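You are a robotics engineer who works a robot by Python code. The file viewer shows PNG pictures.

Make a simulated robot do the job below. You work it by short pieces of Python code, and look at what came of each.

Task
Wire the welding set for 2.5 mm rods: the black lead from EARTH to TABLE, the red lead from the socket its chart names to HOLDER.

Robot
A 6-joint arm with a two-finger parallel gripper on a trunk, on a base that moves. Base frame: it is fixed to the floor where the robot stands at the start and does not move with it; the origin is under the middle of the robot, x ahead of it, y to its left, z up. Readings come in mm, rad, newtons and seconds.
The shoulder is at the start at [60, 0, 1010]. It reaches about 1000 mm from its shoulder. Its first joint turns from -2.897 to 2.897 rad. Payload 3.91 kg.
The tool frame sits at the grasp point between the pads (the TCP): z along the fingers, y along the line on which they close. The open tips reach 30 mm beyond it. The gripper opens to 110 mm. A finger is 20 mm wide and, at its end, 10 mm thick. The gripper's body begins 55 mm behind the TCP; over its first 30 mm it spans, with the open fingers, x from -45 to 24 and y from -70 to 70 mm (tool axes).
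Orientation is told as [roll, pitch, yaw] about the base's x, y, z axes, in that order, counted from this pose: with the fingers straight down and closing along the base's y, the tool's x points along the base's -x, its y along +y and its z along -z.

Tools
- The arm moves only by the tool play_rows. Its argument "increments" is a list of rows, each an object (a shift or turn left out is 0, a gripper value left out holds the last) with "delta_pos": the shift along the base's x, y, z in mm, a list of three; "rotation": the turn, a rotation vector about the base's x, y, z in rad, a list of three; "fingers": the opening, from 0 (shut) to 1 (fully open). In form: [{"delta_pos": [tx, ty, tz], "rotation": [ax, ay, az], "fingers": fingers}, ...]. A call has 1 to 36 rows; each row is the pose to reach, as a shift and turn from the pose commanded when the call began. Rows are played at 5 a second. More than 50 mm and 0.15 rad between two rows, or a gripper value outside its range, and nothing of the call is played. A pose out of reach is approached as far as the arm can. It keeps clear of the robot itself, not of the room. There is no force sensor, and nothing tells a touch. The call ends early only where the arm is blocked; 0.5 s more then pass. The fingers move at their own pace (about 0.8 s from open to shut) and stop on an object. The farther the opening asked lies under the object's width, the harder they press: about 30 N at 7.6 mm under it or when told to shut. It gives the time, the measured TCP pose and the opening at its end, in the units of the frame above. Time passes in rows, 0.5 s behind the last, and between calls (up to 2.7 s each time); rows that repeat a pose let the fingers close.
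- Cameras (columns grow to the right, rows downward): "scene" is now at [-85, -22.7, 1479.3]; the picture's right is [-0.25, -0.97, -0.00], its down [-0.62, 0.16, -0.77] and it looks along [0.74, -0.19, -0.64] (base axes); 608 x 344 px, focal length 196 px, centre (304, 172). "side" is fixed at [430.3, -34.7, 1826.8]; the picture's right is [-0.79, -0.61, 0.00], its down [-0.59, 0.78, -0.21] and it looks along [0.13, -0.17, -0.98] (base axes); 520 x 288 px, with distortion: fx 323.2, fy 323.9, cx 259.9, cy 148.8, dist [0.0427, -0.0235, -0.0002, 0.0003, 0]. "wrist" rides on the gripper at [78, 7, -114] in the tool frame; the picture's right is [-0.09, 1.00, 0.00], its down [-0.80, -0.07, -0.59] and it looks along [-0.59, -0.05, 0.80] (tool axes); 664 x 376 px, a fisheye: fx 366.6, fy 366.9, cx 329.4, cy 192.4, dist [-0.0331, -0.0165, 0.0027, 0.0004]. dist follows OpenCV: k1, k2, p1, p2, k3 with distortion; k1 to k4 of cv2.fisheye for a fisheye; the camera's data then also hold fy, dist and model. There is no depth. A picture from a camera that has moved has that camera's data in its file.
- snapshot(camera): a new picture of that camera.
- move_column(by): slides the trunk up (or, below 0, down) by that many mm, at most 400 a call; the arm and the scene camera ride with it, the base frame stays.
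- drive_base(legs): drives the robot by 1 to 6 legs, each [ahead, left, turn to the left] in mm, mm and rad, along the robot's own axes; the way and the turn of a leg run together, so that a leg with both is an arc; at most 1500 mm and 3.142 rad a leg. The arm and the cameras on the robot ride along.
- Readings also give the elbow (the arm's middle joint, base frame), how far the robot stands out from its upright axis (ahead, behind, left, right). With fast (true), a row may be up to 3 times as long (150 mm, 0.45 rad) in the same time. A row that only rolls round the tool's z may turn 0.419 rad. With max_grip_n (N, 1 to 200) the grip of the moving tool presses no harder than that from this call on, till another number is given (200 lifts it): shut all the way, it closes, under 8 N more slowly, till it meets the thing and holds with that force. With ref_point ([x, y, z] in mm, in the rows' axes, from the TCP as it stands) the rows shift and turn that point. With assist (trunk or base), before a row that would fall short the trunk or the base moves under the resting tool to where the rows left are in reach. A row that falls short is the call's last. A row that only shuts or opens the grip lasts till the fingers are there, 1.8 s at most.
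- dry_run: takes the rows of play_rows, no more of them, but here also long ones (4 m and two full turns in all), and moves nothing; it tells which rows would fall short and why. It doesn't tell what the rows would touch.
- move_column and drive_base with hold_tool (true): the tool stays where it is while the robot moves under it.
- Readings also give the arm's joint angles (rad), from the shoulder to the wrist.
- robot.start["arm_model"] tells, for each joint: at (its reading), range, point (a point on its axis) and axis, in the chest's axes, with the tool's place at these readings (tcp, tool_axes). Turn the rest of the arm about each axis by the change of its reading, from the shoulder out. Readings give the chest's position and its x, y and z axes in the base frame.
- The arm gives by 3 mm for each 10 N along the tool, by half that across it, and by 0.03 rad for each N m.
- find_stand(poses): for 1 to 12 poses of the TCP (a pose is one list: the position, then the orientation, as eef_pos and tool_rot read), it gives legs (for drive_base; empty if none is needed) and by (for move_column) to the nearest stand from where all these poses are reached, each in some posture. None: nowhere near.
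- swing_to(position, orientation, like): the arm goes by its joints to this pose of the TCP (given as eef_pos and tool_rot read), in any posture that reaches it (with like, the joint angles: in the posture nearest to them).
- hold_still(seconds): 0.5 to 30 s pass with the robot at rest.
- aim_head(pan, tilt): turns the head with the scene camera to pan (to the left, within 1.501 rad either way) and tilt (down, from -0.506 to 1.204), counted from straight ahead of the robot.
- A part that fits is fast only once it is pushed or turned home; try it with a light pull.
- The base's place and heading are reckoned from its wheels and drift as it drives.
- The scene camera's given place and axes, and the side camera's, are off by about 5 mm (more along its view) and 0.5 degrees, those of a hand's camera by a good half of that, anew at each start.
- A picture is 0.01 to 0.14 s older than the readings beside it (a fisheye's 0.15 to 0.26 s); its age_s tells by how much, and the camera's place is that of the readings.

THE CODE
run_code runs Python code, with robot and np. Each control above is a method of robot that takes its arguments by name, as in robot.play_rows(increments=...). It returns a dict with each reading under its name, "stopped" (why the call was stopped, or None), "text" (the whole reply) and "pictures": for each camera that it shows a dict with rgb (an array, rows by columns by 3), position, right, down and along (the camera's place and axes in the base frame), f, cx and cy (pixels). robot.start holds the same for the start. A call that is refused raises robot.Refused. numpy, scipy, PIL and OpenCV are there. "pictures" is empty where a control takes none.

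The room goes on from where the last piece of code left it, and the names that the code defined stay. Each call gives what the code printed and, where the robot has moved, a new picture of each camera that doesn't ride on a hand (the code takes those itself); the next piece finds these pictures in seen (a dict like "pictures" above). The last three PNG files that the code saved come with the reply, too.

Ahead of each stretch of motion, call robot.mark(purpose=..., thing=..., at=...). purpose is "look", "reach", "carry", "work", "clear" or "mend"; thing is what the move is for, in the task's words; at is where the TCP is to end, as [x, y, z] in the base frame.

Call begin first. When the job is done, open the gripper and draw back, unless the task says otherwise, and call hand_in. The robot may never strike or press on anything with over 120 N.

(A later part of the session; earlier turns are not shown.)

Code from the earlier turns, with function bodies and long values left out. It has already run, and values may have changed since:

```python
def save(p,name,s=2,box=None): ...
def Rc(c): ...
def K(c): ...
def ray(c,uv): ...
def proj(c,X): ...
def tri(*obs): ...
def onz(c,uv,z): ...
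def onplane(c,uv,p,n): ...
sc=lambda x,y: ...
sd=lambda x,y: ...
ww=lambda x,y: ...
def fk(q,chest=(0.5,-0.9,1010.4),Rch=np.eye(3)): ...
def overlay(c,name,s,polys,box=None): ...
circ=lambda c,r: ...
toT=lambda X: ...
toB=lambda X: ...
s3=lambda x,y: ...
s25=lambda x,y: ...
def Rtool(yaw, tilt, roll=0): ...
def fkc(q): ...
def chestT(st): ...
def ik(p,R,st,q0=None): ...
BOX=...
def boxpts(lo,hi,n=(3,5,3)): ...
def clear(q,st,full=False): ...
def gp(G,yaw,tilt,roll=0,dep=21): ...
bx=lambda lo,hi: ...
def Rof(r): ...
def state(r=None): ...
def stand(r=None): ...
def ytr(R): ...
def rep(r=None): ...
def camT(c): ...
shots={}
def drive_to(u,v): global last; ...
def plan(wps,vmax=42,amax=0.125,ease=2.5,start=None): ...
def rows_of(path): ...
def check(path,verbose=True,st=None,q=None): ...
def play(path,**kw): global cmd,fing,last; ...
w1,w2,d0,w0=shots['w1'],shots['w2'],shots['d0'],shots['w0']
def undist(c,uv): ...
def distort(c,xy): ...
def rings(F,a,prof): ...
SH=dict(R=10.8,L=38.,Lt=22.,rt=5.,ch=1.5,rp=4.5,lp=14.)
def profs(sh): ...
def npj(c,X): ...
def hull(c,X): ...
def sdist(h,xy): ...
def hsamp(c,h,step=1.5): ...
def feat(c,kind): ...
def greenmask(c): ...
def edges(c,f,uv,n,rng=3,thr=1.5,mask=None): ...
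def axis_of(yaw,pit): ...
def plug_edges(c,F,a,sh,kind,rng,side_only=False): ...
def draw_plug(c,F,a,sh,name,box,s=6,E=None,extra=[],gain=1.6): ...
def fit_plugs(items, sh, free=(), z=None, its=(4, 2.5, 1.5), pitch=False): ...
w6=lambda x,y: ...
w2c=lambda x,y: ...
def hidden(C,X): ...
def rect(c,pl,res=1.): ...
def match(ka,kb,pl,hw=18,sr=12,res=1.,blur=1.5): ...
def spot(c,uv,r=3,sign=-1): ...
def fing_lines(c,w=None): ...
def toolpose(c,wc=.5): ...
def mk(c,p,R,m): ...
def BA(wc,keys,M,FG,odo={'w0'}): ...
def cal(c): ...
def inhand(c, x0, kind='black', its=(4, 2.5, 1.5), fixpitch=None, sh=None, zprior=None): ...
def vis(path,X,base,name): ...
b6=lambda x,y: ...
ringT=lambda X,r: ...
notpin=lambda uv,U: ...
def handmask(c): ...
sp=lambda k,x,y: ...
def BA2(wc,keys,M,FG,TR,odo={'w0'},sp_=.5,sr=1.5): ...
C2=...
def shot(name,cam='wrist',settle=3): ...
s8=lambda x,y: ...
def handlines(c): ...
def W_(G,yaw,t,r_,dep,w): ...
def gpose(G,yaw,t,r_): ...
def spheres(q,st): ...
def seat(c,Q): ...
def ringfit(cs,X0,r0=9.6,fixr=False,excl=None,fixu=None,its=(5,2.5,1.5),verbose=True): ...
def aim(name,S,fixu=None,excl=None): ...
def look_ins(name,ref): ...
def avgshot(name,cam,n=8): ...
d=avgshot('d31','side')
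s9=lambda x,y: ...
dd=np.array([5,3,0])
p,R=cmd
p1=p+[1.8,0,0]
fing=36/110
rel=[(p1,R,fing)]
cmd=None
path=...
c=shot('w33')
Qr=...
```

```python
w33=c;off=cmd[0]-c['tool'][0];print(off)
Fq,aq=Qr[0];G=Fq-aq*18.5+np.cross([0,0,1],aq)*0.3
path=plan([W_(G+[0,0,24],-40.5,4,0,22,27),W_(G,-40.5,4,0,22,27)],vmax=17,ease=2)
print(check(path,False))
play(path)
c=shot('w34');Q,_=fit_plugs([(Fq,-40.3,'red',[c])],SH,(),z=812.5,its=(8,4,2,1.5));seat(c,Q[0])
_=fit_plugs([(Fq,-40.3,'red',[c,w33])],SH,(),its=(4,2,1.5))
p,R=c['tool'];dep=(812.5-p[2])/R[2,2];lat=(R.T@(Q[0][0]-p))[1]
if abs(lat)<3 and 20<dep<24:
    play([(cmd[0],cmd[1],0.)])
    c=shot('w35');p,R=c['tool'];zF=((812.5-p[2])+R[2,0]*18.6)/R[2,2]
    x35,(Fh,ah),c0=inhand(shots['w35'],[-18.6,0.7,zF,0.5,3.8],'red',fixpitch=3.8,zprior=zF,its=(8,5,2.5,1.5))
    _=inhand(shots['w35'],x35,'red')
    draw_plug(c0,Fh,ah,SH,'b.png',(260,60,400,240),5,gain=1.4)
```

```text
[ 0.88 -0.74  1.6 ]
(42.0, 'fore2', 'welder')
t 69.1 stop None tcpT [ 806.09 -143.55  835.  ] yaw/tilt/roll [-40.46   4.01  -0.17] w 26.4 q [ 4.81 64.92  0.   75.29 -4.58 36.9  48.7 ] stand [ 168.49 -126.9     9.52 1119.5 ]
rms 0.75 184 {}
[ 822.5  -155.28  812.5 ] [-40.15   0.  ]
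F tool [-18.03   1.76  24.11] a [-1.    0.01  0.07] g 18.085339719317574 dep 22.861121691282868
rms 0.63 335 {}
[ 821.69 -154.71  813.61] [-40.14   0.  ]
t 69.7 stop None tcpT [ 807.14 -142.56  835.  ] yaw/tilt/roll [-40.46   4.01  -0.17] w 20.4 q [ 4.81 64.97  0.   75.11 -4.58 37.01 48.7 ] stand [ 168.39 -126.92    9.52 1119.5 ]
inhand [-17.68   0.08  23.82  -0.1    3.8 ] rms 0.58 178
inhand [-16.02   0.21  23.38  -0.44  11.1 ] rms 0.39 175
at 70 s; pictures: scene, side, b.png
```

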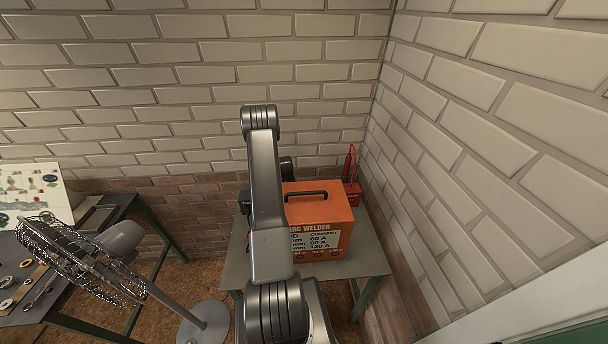

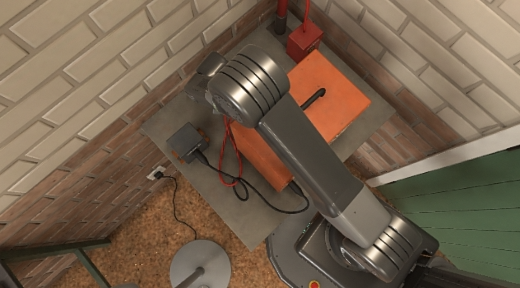

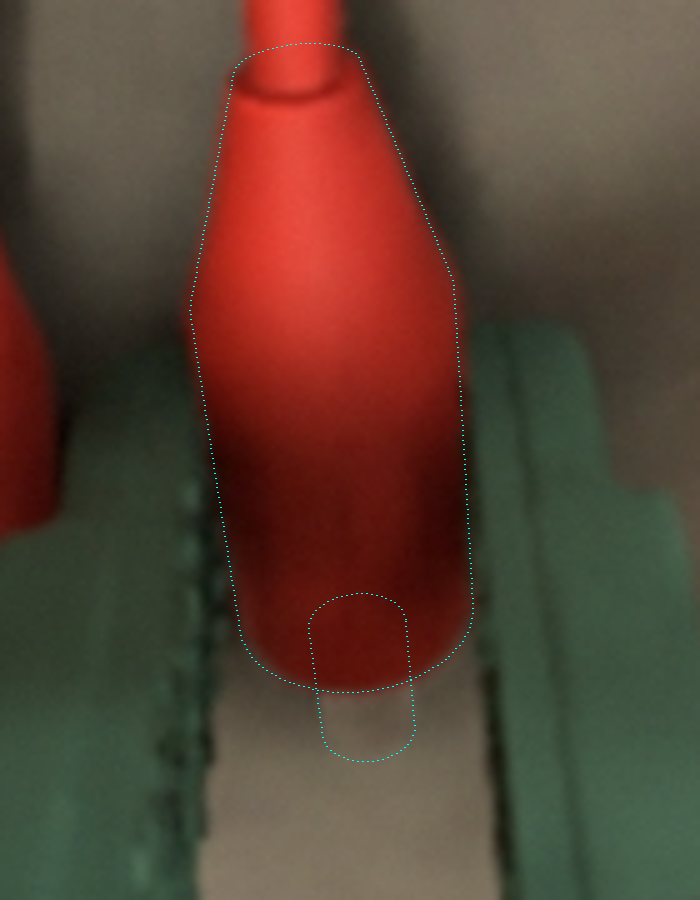

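```python
w34=cal(shots['w34']);w35=c
_=fit_plugs([(Fq,-40.3,'red',[w34,w33])],SH,(),its=(4,2,1.5),pitch=True)
_=fit_plugs([(Fq,-40.3,'red',[w34,w33])],SH,('R','L'),its=(4,2,1.5),pitch=True)
_=fit_plugs([(Qr[1][0],-49,'red',[w34,w33])],SH,('R','L'),its=(4,2,1.5),pitch=True)
print('H box',onz(w35,ww(0,0),802)*0, onz(w33,ww(155,470),802),onz(w33,ww(70,330),806))
print('holder cable',tri((C2['w1'],ww(447,307)),(d0,sd(736,124))),tri((C2['w1'],ww(415,500)),(shots['s1'],(353,144))))
print('HOLDER socket',onplane(C2['w1'],ww(458,240),[715,0,0],np.array([1,0,0])),onz(C2['w1'],ww(458,240),861))
print('H top',[onplane(C2['w1'],ww(*a),[715,0,0],np.array([1,0,0])) for a in[(402,268),(493,266),(433,218),(511,218)]])
save(shots['s1'],'a.png',12,(330,135,380,215))
```

```text
rms 0.44 335 {}
[ 820.37 -153.46  813.77] [-40.63  -9.51]
rms 0.42 329 {'R': np.float64(10.62), 'L': np.float64(35.69)}
[ 819.97 -153.15  814.08] [-40.84 -12.55]
rms 0.5 244 {'R': np.float64(11.31), 'L': np.float64(37.21)}
[ 801.14 -194.64  803.41] [-49.13  -1.39]
H box [ 0. -0.  0.] [ 719.33 -409.97  802.  ] [ 653.81 -347.87  806.  ]
holder cable (array([ 752.04, -445.42,  930.66]), array([2.44, 2.44])) (array([ 779.63, -426.86, 1147.84]), array([4.11, 4.11]))
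HOLDER socket [ 715.   -448.85  870.11] [ 719.46 -451.35  861.  ]
H top [array([ 715.  , -487.48,  930.64]), array([ 715.  , -403.79,  920.74]), array([ 715.  , -488.47,  819.77]), array([ 715.  , -406.38,  814.3 ])]
at 70 s; pictures: a.png
```

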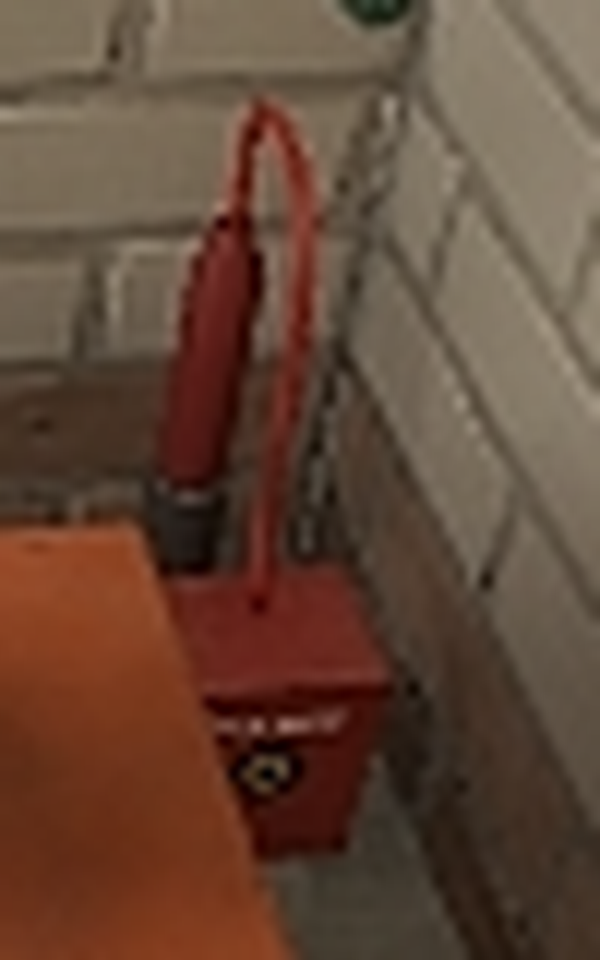

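```python
BOX['Hbox']=([716,-496,802],[790,-406,914]);BOX['Hcable']=([744,-470,914],[850,-425,1160]);BOX['post']=([815,-460,802],[865,-410,1100])
robot.mark(purpose='carry',thing='red lead',at=[float(v) for v in toB([697,-451,884])])
path=plan([gpose([813,-160,850],-44,6,0),gpose([824,-258,890],-54,10,0),gpose([832,-318,965],-57,15,0)],vmax=28)
print(check(path,False))
play(path)
c=shot('w36');x36,_,_=inhand(shots['w36'],[-16.2,.2,23.3,0,11],'red');print('lag',cmd[0]-c['tool'][0])
save(np.clip(c['rgb']*1.3,0,255).astype(np.uint8),'b.png',1.5)
def sideview(name):
    d=avgshot(name,'side',4);save(np.clip(d['rgb']*1.4,0,255).astype(np.uint8),'a.png',7,(170,60,320,225));return d
d=sideview('d36')
```

```text
(44.0, 'fore2', 'welder')
t 72.6 stop None tcpT [ 828.85 -312.62  985.8 ] yaw/tilt/roll [-57.01  15.07  -0.06] w 20.4 q [ 18.28  53.     0.    72.02 -15.7   46.01  58.38] stand [ 168.26 -127.35    9.52 1119.5 ]
inhand [-16.34   0.32  23.84  -0.13  11.25] rms 0.41 119
lag [0.   0.26 0.94]
at 73 s; pictures: scene, side, b.png, a.png
```

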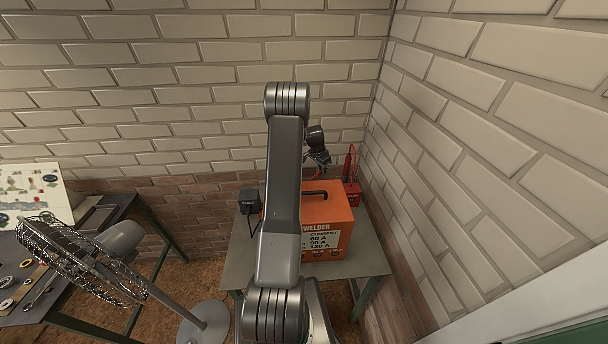

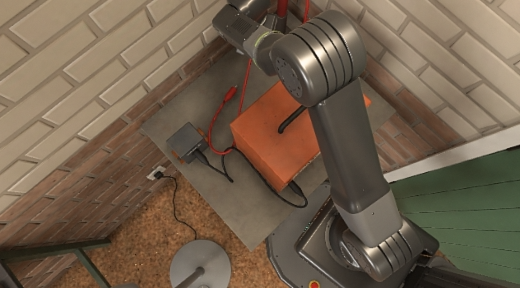

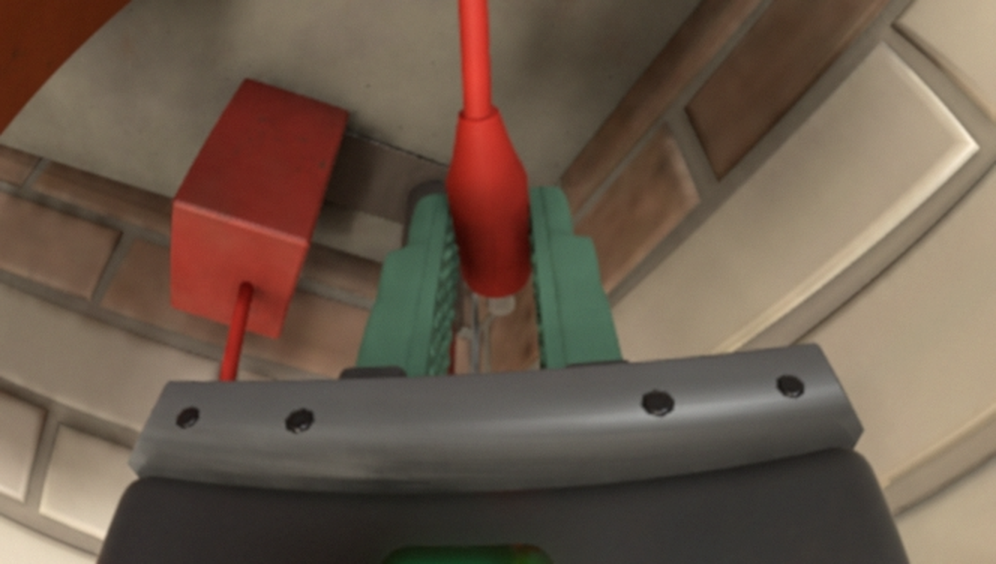

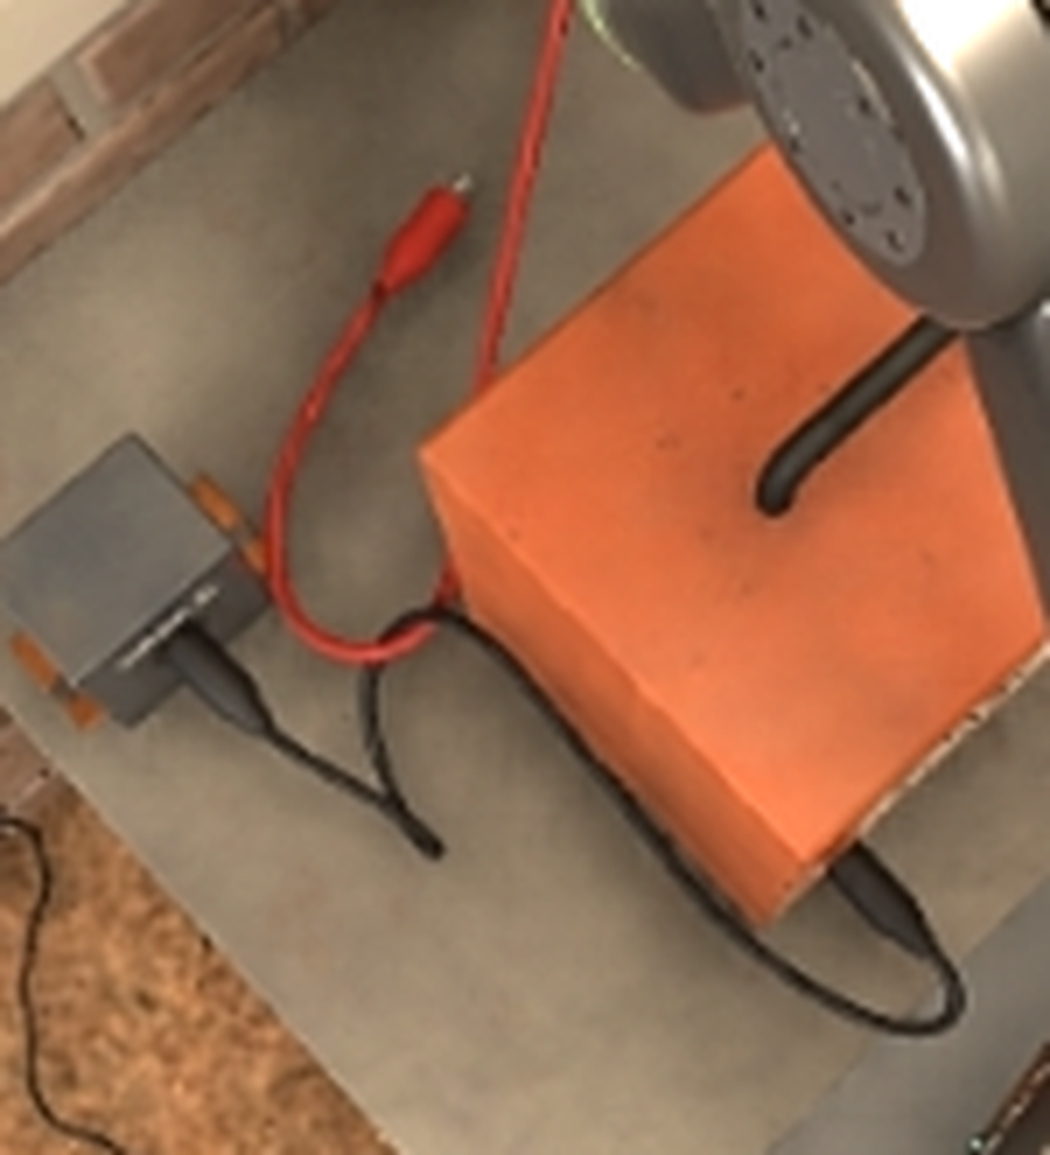

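```python
path=plan([gpose([848,-322,1090],-57,26,0),gpose([858,-322,1215],-56,36,0)],vmax=28)
print(check(path,False),robot.dry_run(increments=rows_of(path))['text'])
play(path)
c=shot('w37');x37,_,_=inhand(shots['w37'],x36,'red');print('lag',cmd[0]-c['tool'][0])
d=sideview('d37')
```

```text
(42.0, 'body', 'bwall') every row is in reach
t 75.5 stop None tcpT [ 849.52 -311.88 1232.4 ] yaw/tilt/roll [-55.7   35.98   0.14] w 20.4 q [ 13.69  36.21   0.    66.98 -33.17  57.18  64.92] stand [ 168.05 -127.28    9.52 1119.5 ]
inhand [-17.09   0.17  24.86  -0.2   10.72] rms 0.5 147
lag [0.95 0.78 1.31]
at 75 s; pictures: scene, side, a.png
```

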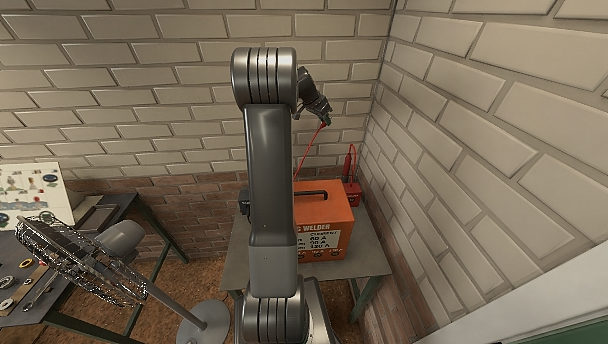

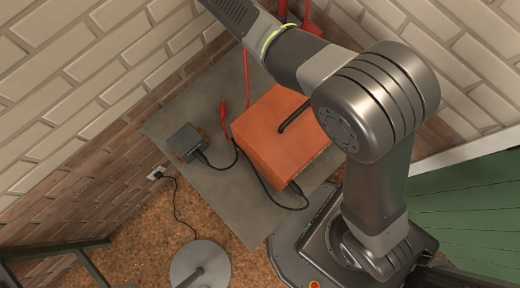

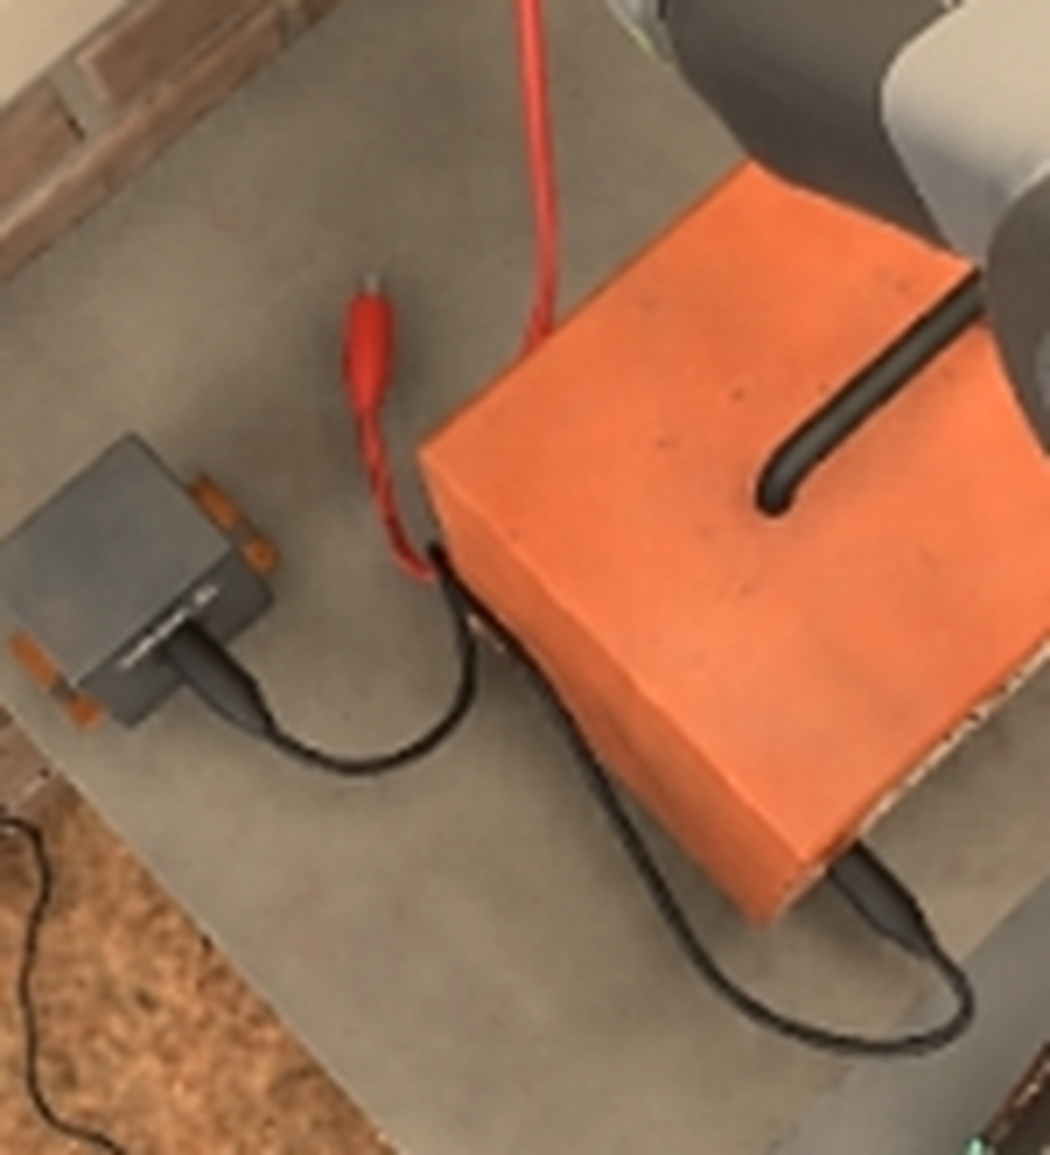

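```python
path=plan([gpose([862,-318,1365],-56,45,0)],vmax=24)
print(check(path,False),robot.dry_run(increments=rows_of(path))['text'])
play(path)
c=shot('w38');x38,_,_=inhand(shots['w38'],x36,'red');print('lag',cmd[0]-c['tool'][0])
d=sideview('d38');s_=avgshot('s38','scene',4);save(s_,'b.png',7,(230,70,380,250))
```

```text
(43.0, 'body', 'bwall') every row is in reach
t 77.5 stop None tcpT [ 855.03 -303.65 1378.3 ] yaw/tilt/roll [-55.88  45.26  -0.  ] w 20.4 q [ 11.29  32.2    0.    53.92 -38.22  68.3   60.28] stand [ 167.93 -127.2     9.52 1119.4 ]
inhand [-17.03   0.21  24.72  -0.2   10.96] rms 0.48 164
lag [-1.54  0.52  2.36]
at 78 s; pictures: scene, side, a.png, b.png
```

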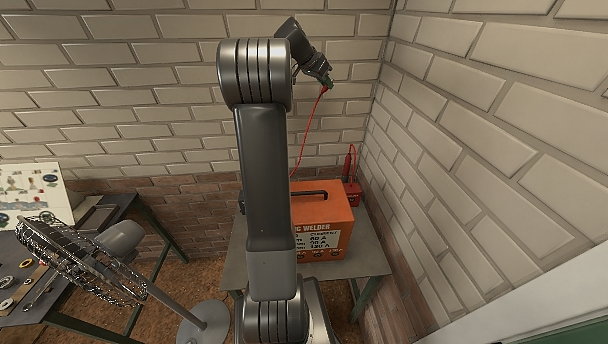

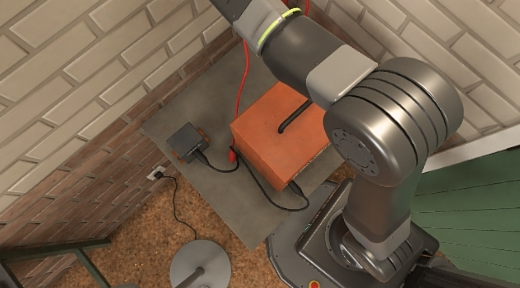

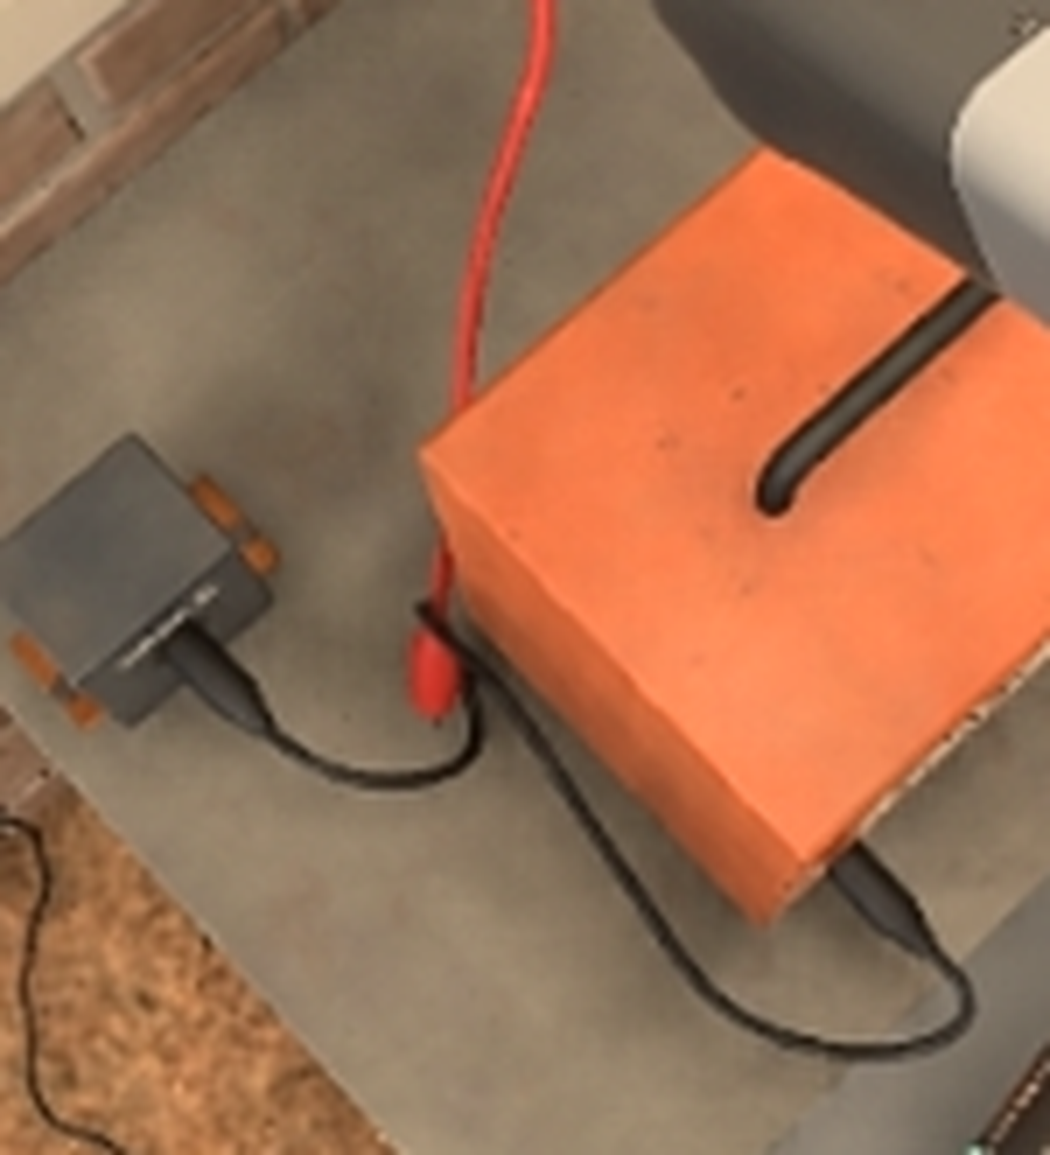

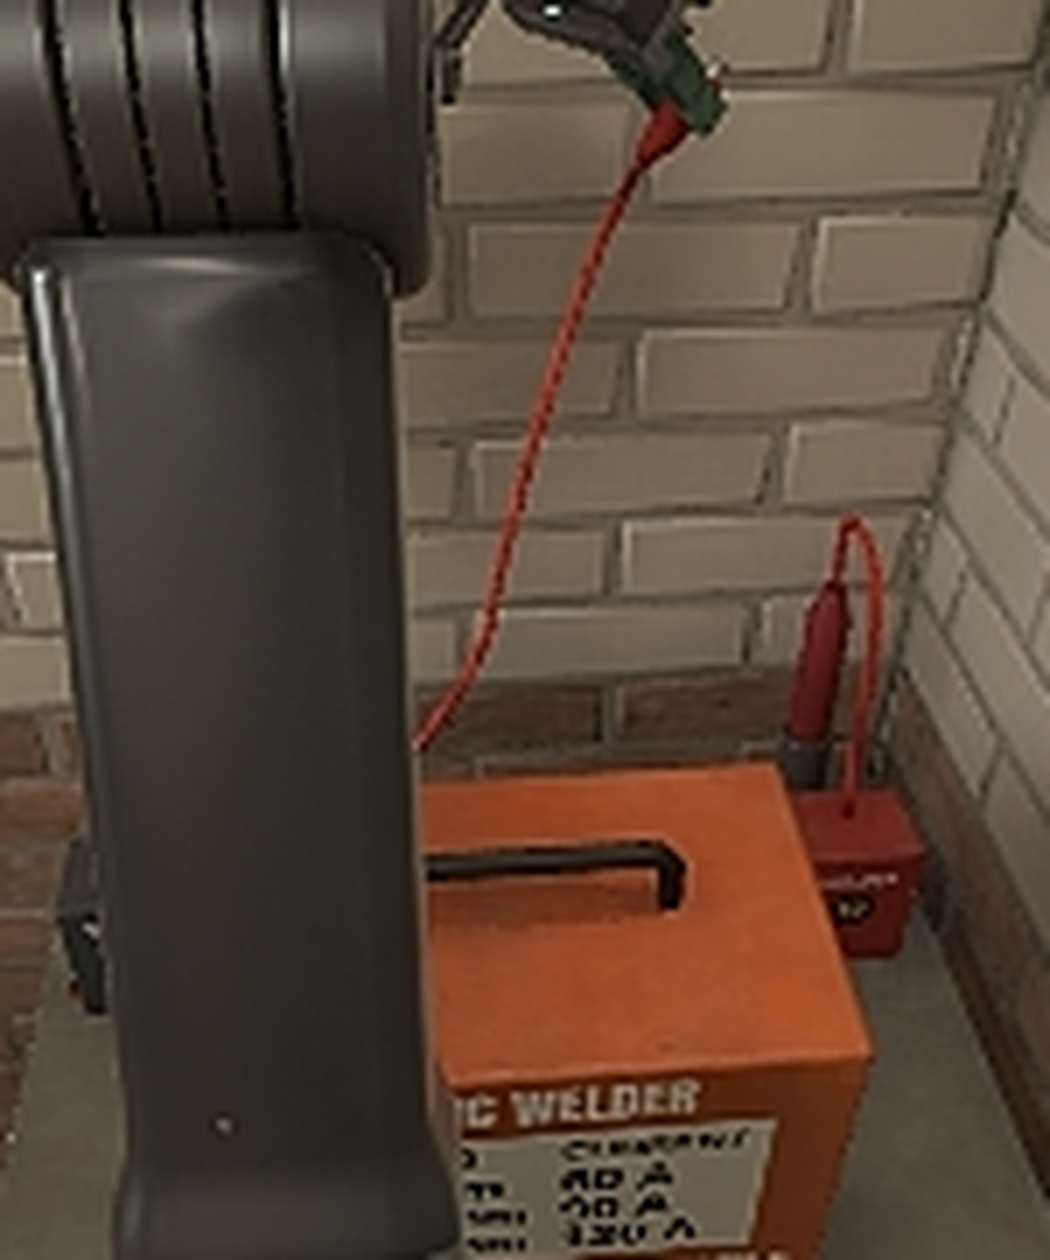

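```python
path=plan([gpose([878,-316,1452],-56,52,0)],vmax=15)
print(check(path,False),robot.dry_run(increments=rows_of(path))['text'])
play(path)
c=shot('w39');x39,_,_=inhand(shots['w39'],x36,'red');print('lag',cmd[0]-c['tool'][0])
d=sideview('d39');s_=avgshot('s39','scene',4);save(s_,'b.png',6,(230,50,380,250))
```

```text
(34.0, 'body', 'bwall') every row is in reach
t 80.5 stop None tcpT [ 867.68 -301.12 1464.5 ] yaw/tilt/roll [-55.83  51.97   0.14] w 20.4 q [  9.8   34.21   0.    40.39 -42.51  74.43  55.52] stand [ 167.9  -127.      9.52 1119.4 ]
inhand [-17.21   0.09  25.    -0.29  10.79] rms 0.53 169
lag [0.13 0.27 1.19]
at 81 s; pictures: scene, side, a.png, b.png
```

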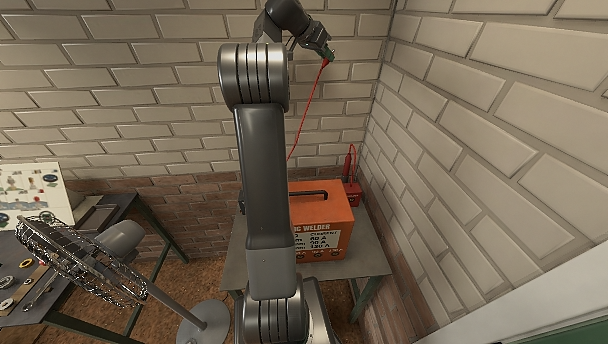

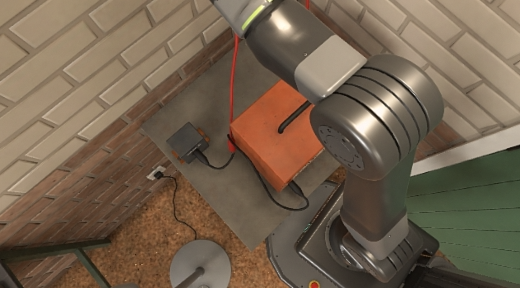

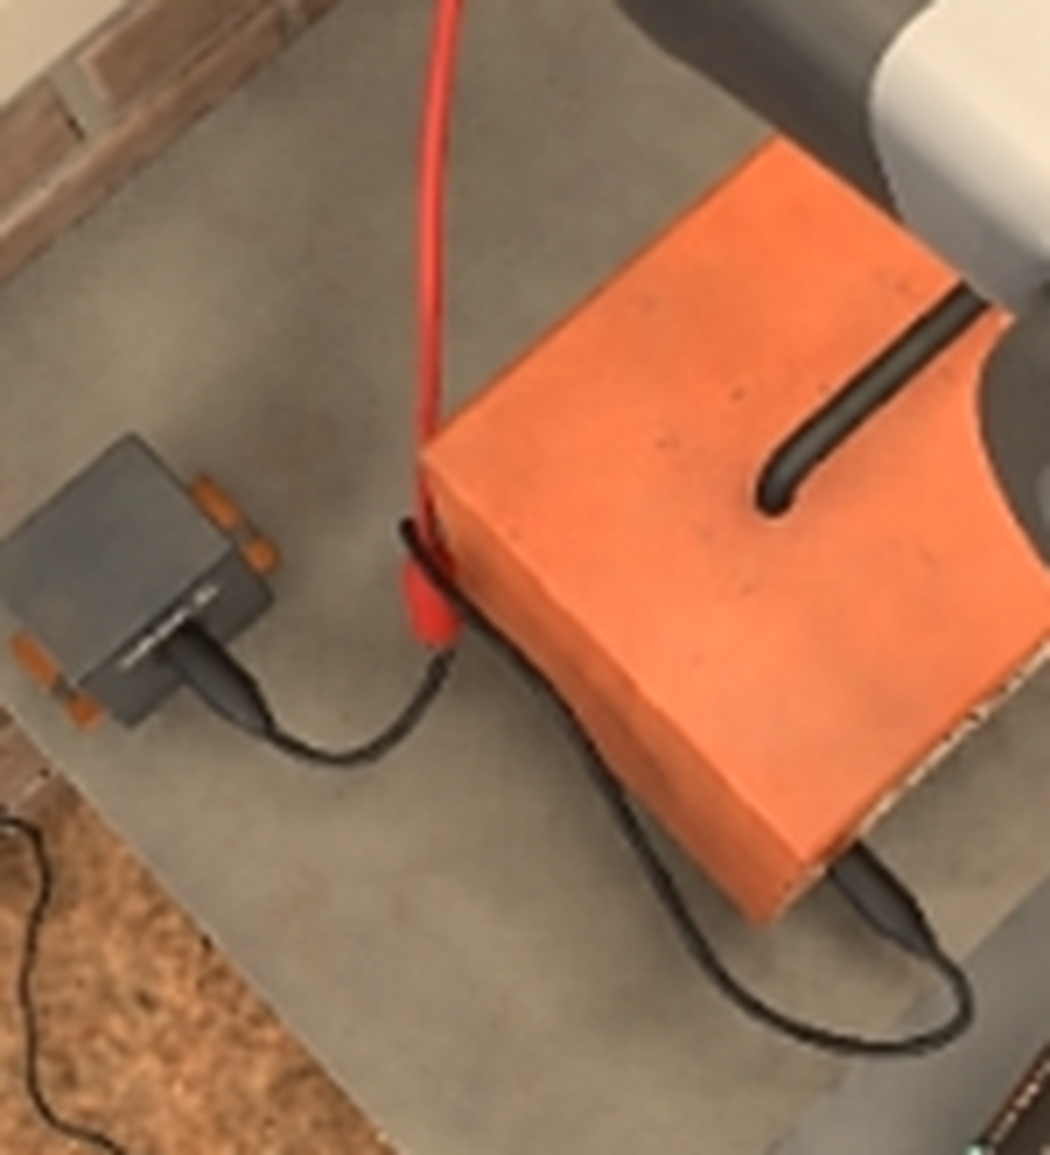

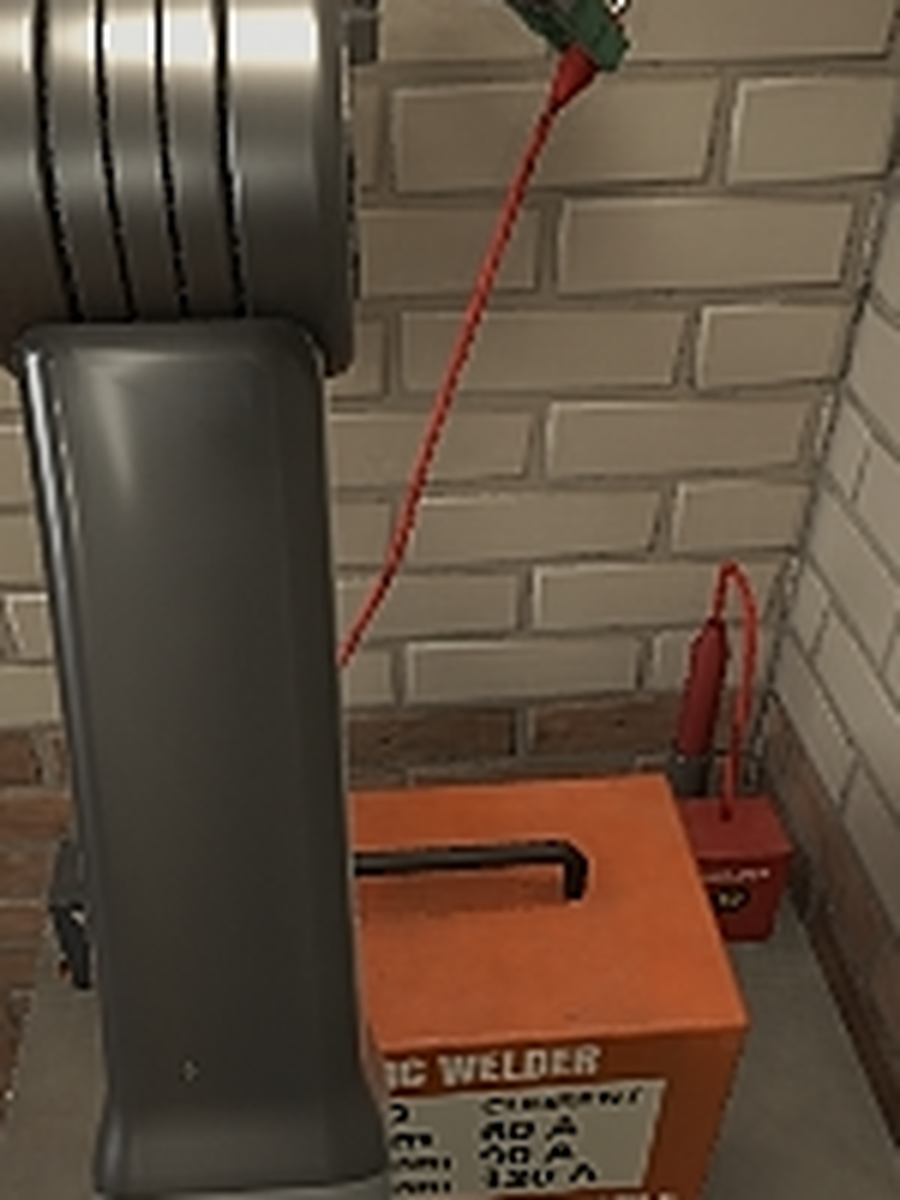

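```python
path=plan([gpose([868,-445,1438],-62,52,0)],vmax=14)
print(check(path,False),robot.dry_run(increments=rows_of(path))['text'],len(path))
play(path)
c=shot('w40');x40,_,_=inhand(shots['w40'],x36,'red');print('lag',cmd[0]-c['tool'][0])
d=sideview('d40');s_=avgshot('s40','scene',4);save(s_,'b.png',6,(230,50,380,250))
```

```text
(34.0, 'body', 'bwall') every row is in reach 12
t 83.9 stop None tcpT [ 859.77 -428.29 1451.7 ] yaw/tilt/roll [-61.73  52.08   0.  ] w 20.4 q [ 21.49  39.02   0.    34.61 -39.42  71.62  50.48] stand [ 167.66 -125.02    9.52 1119.2 ]
inhand [-17.02   0.11  24.83  -0.35  11.37] rms 0.5 179
lag [-0.06 -0.2   0.03]
at 85 s; pictures: scene, side, a.png, b.png
```

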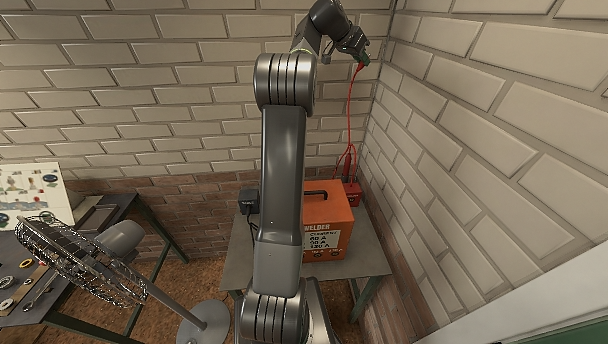

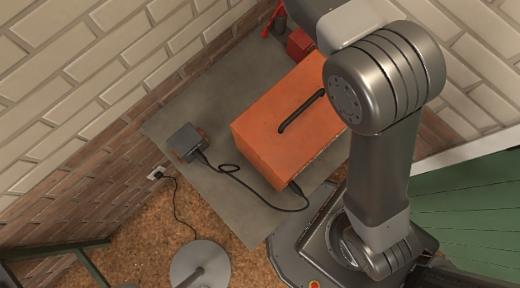

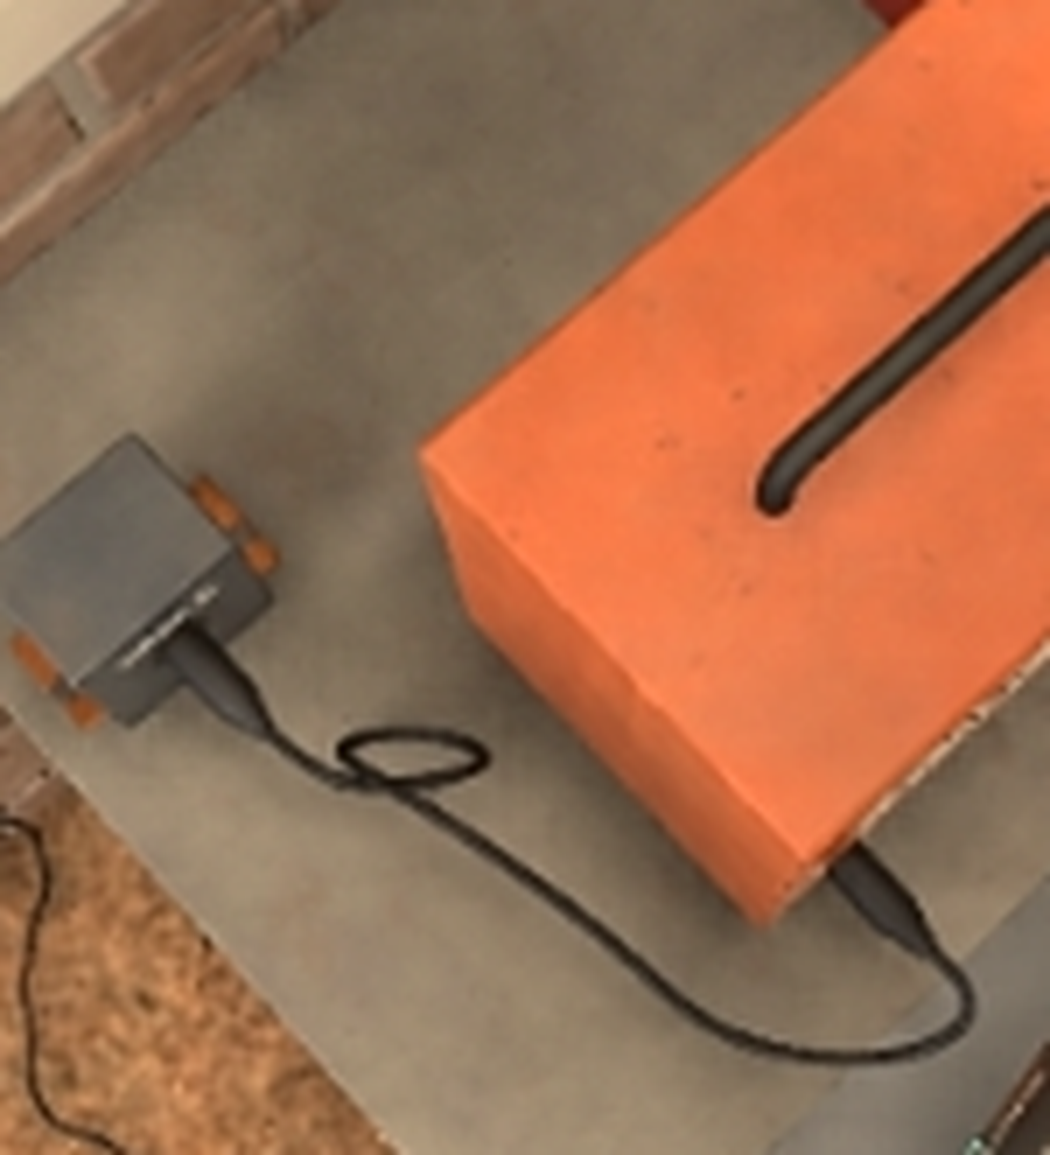

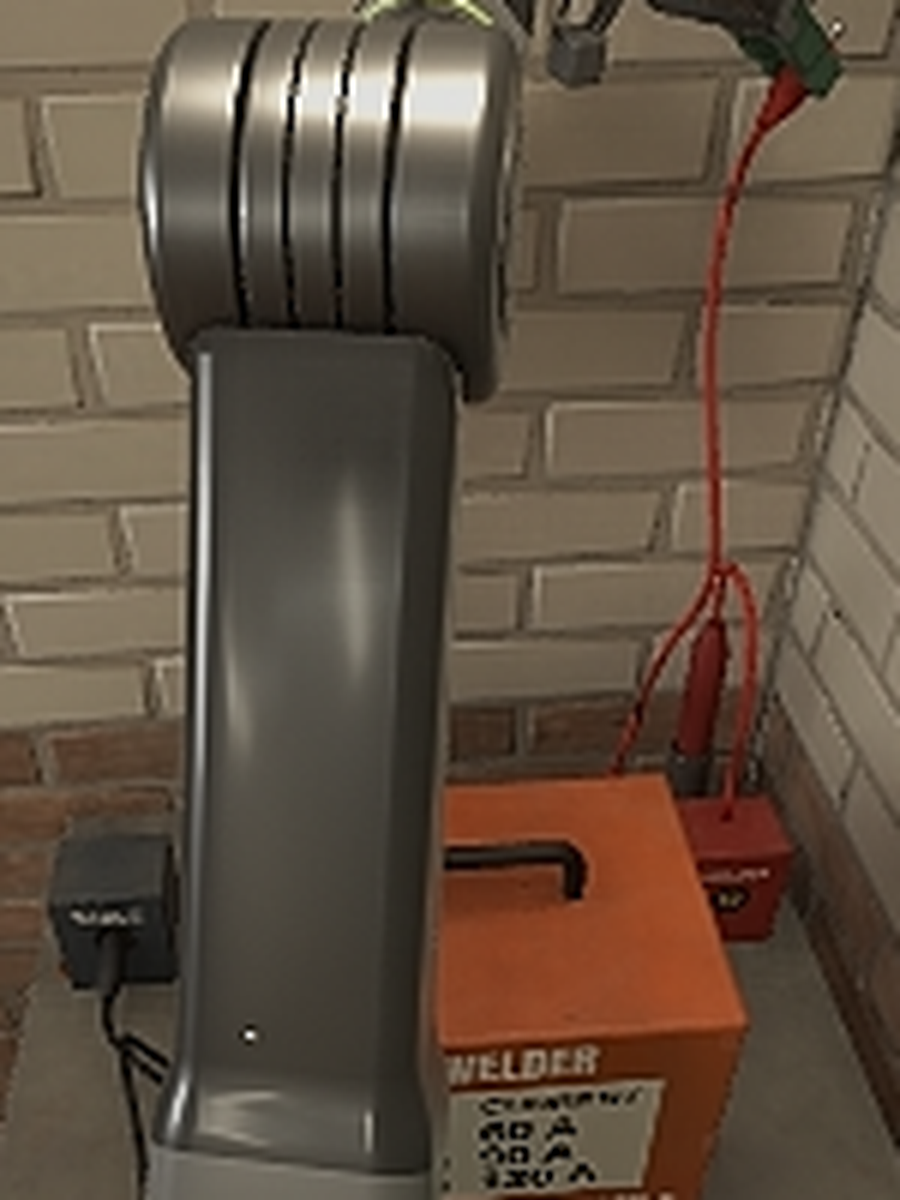

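```python
d=avgshot('d40','side',6);save(np.clip(d['rgb']*1.4,0,255).astype(np.uint8),'a.png',10,(230,0,330,80))
c=cal(shots['w40']);save(np.clip(c['rgb']*1.3,0,255).astype(np.uint8),'b.png',1.5)
p,R=c['tool'];print('tail',p+R@(Fh-ah*55))
```

```text
tail [ 856.58 -422.94 1410.08]
at 85 s; pictures: a.png, b.png
```

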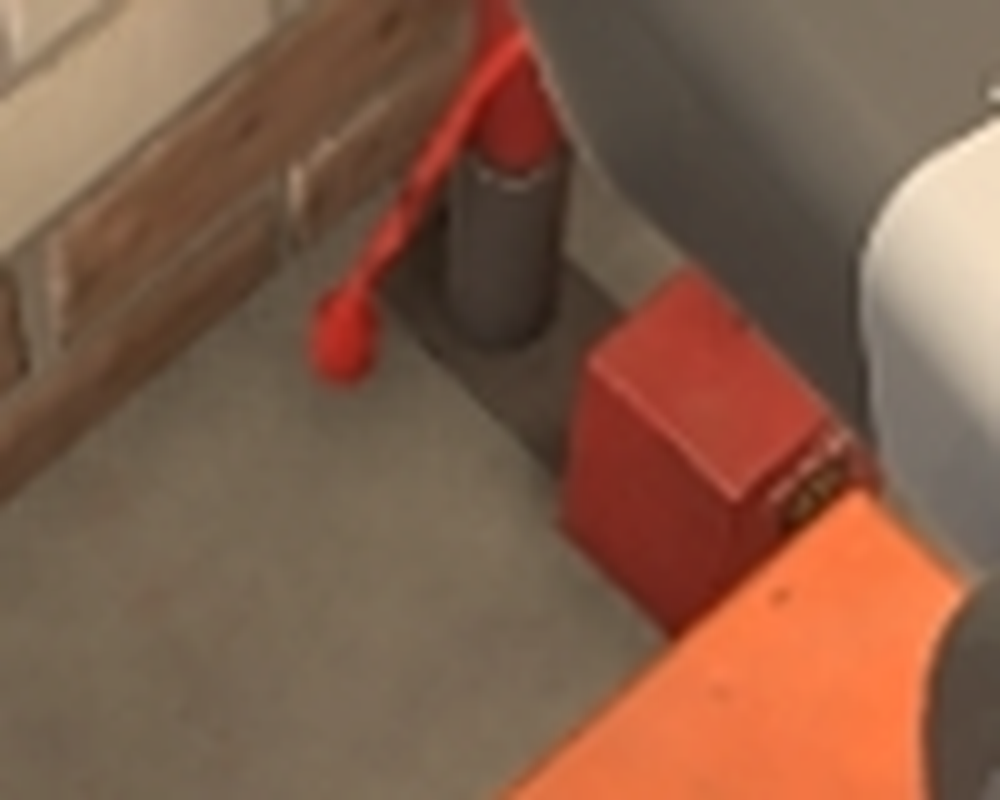

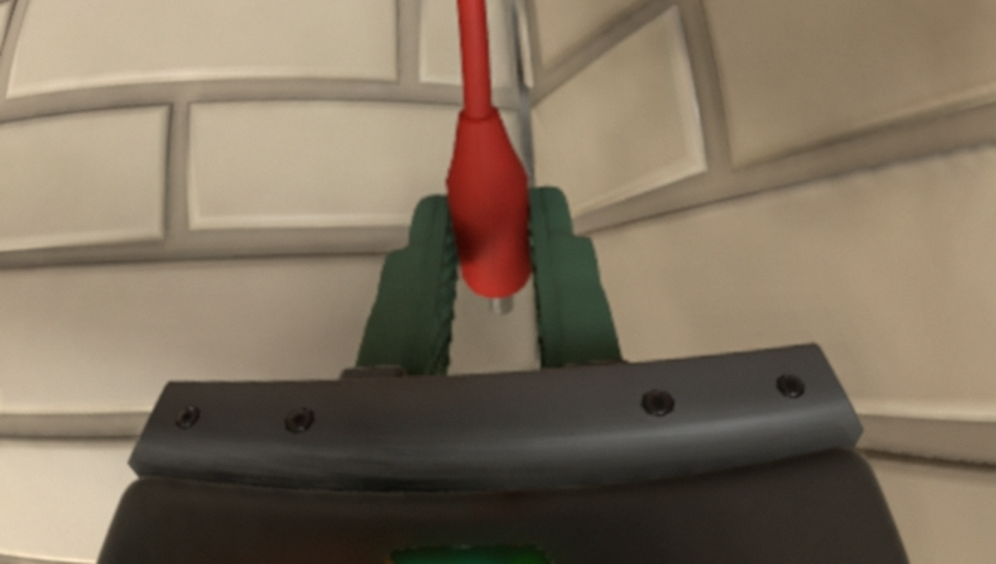

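```python
path=plan([gpose([845,-330,1462],-60,52,0),gpose([815,-150,1466],-58,52,0)],vmax=36,ease=7.5)
p2=plan([gpose([815,-175,1415],-58,50,0),gpose([812,-270,1320],-54,42,0),gpose([795,-345,1215],-45,32,0)],vmax=26,ease=3,start=path[-1][:2])
path=path+p2
print(check(path,False),len(path),robot.dry_run(increments=rows_of(path))['text'])
play(path)
c=shot('w41');x41,_,_=inhand(shots['w41'],x36,'red');print('lag',cmd[0]-c['tool'][0])
d=avgshot('d41','side',4);save(np.clip(d['rgb']*1.4,0,255).astype(np.uint8),'a.png',7,(160,10,320,170));s_=avgshot('s41','scene',4);save(s_,'b.png',6,(230,70,380,250))
```

```text
(37.0, 'body', 'bwall') 32 every row is in reach
t 91.8 stop None tcpT [ 786.75 -334.81 1233.4 ] yaw/tilt/roll [-44.68  32.14  -0.05] w 20.4 q [ 19.19  27.9    0.    76.78 -23.2   50.42  46.01] stand [ 167.22 -124.79    9.52 1119.2 ]
inhand [-17.02   0.05  25.13  -0.6   12.26] rms 0.49 137
lag [-0.64 -0.46  1.71]
at 92 s; pictures: scene, side, a.png, b.png
```

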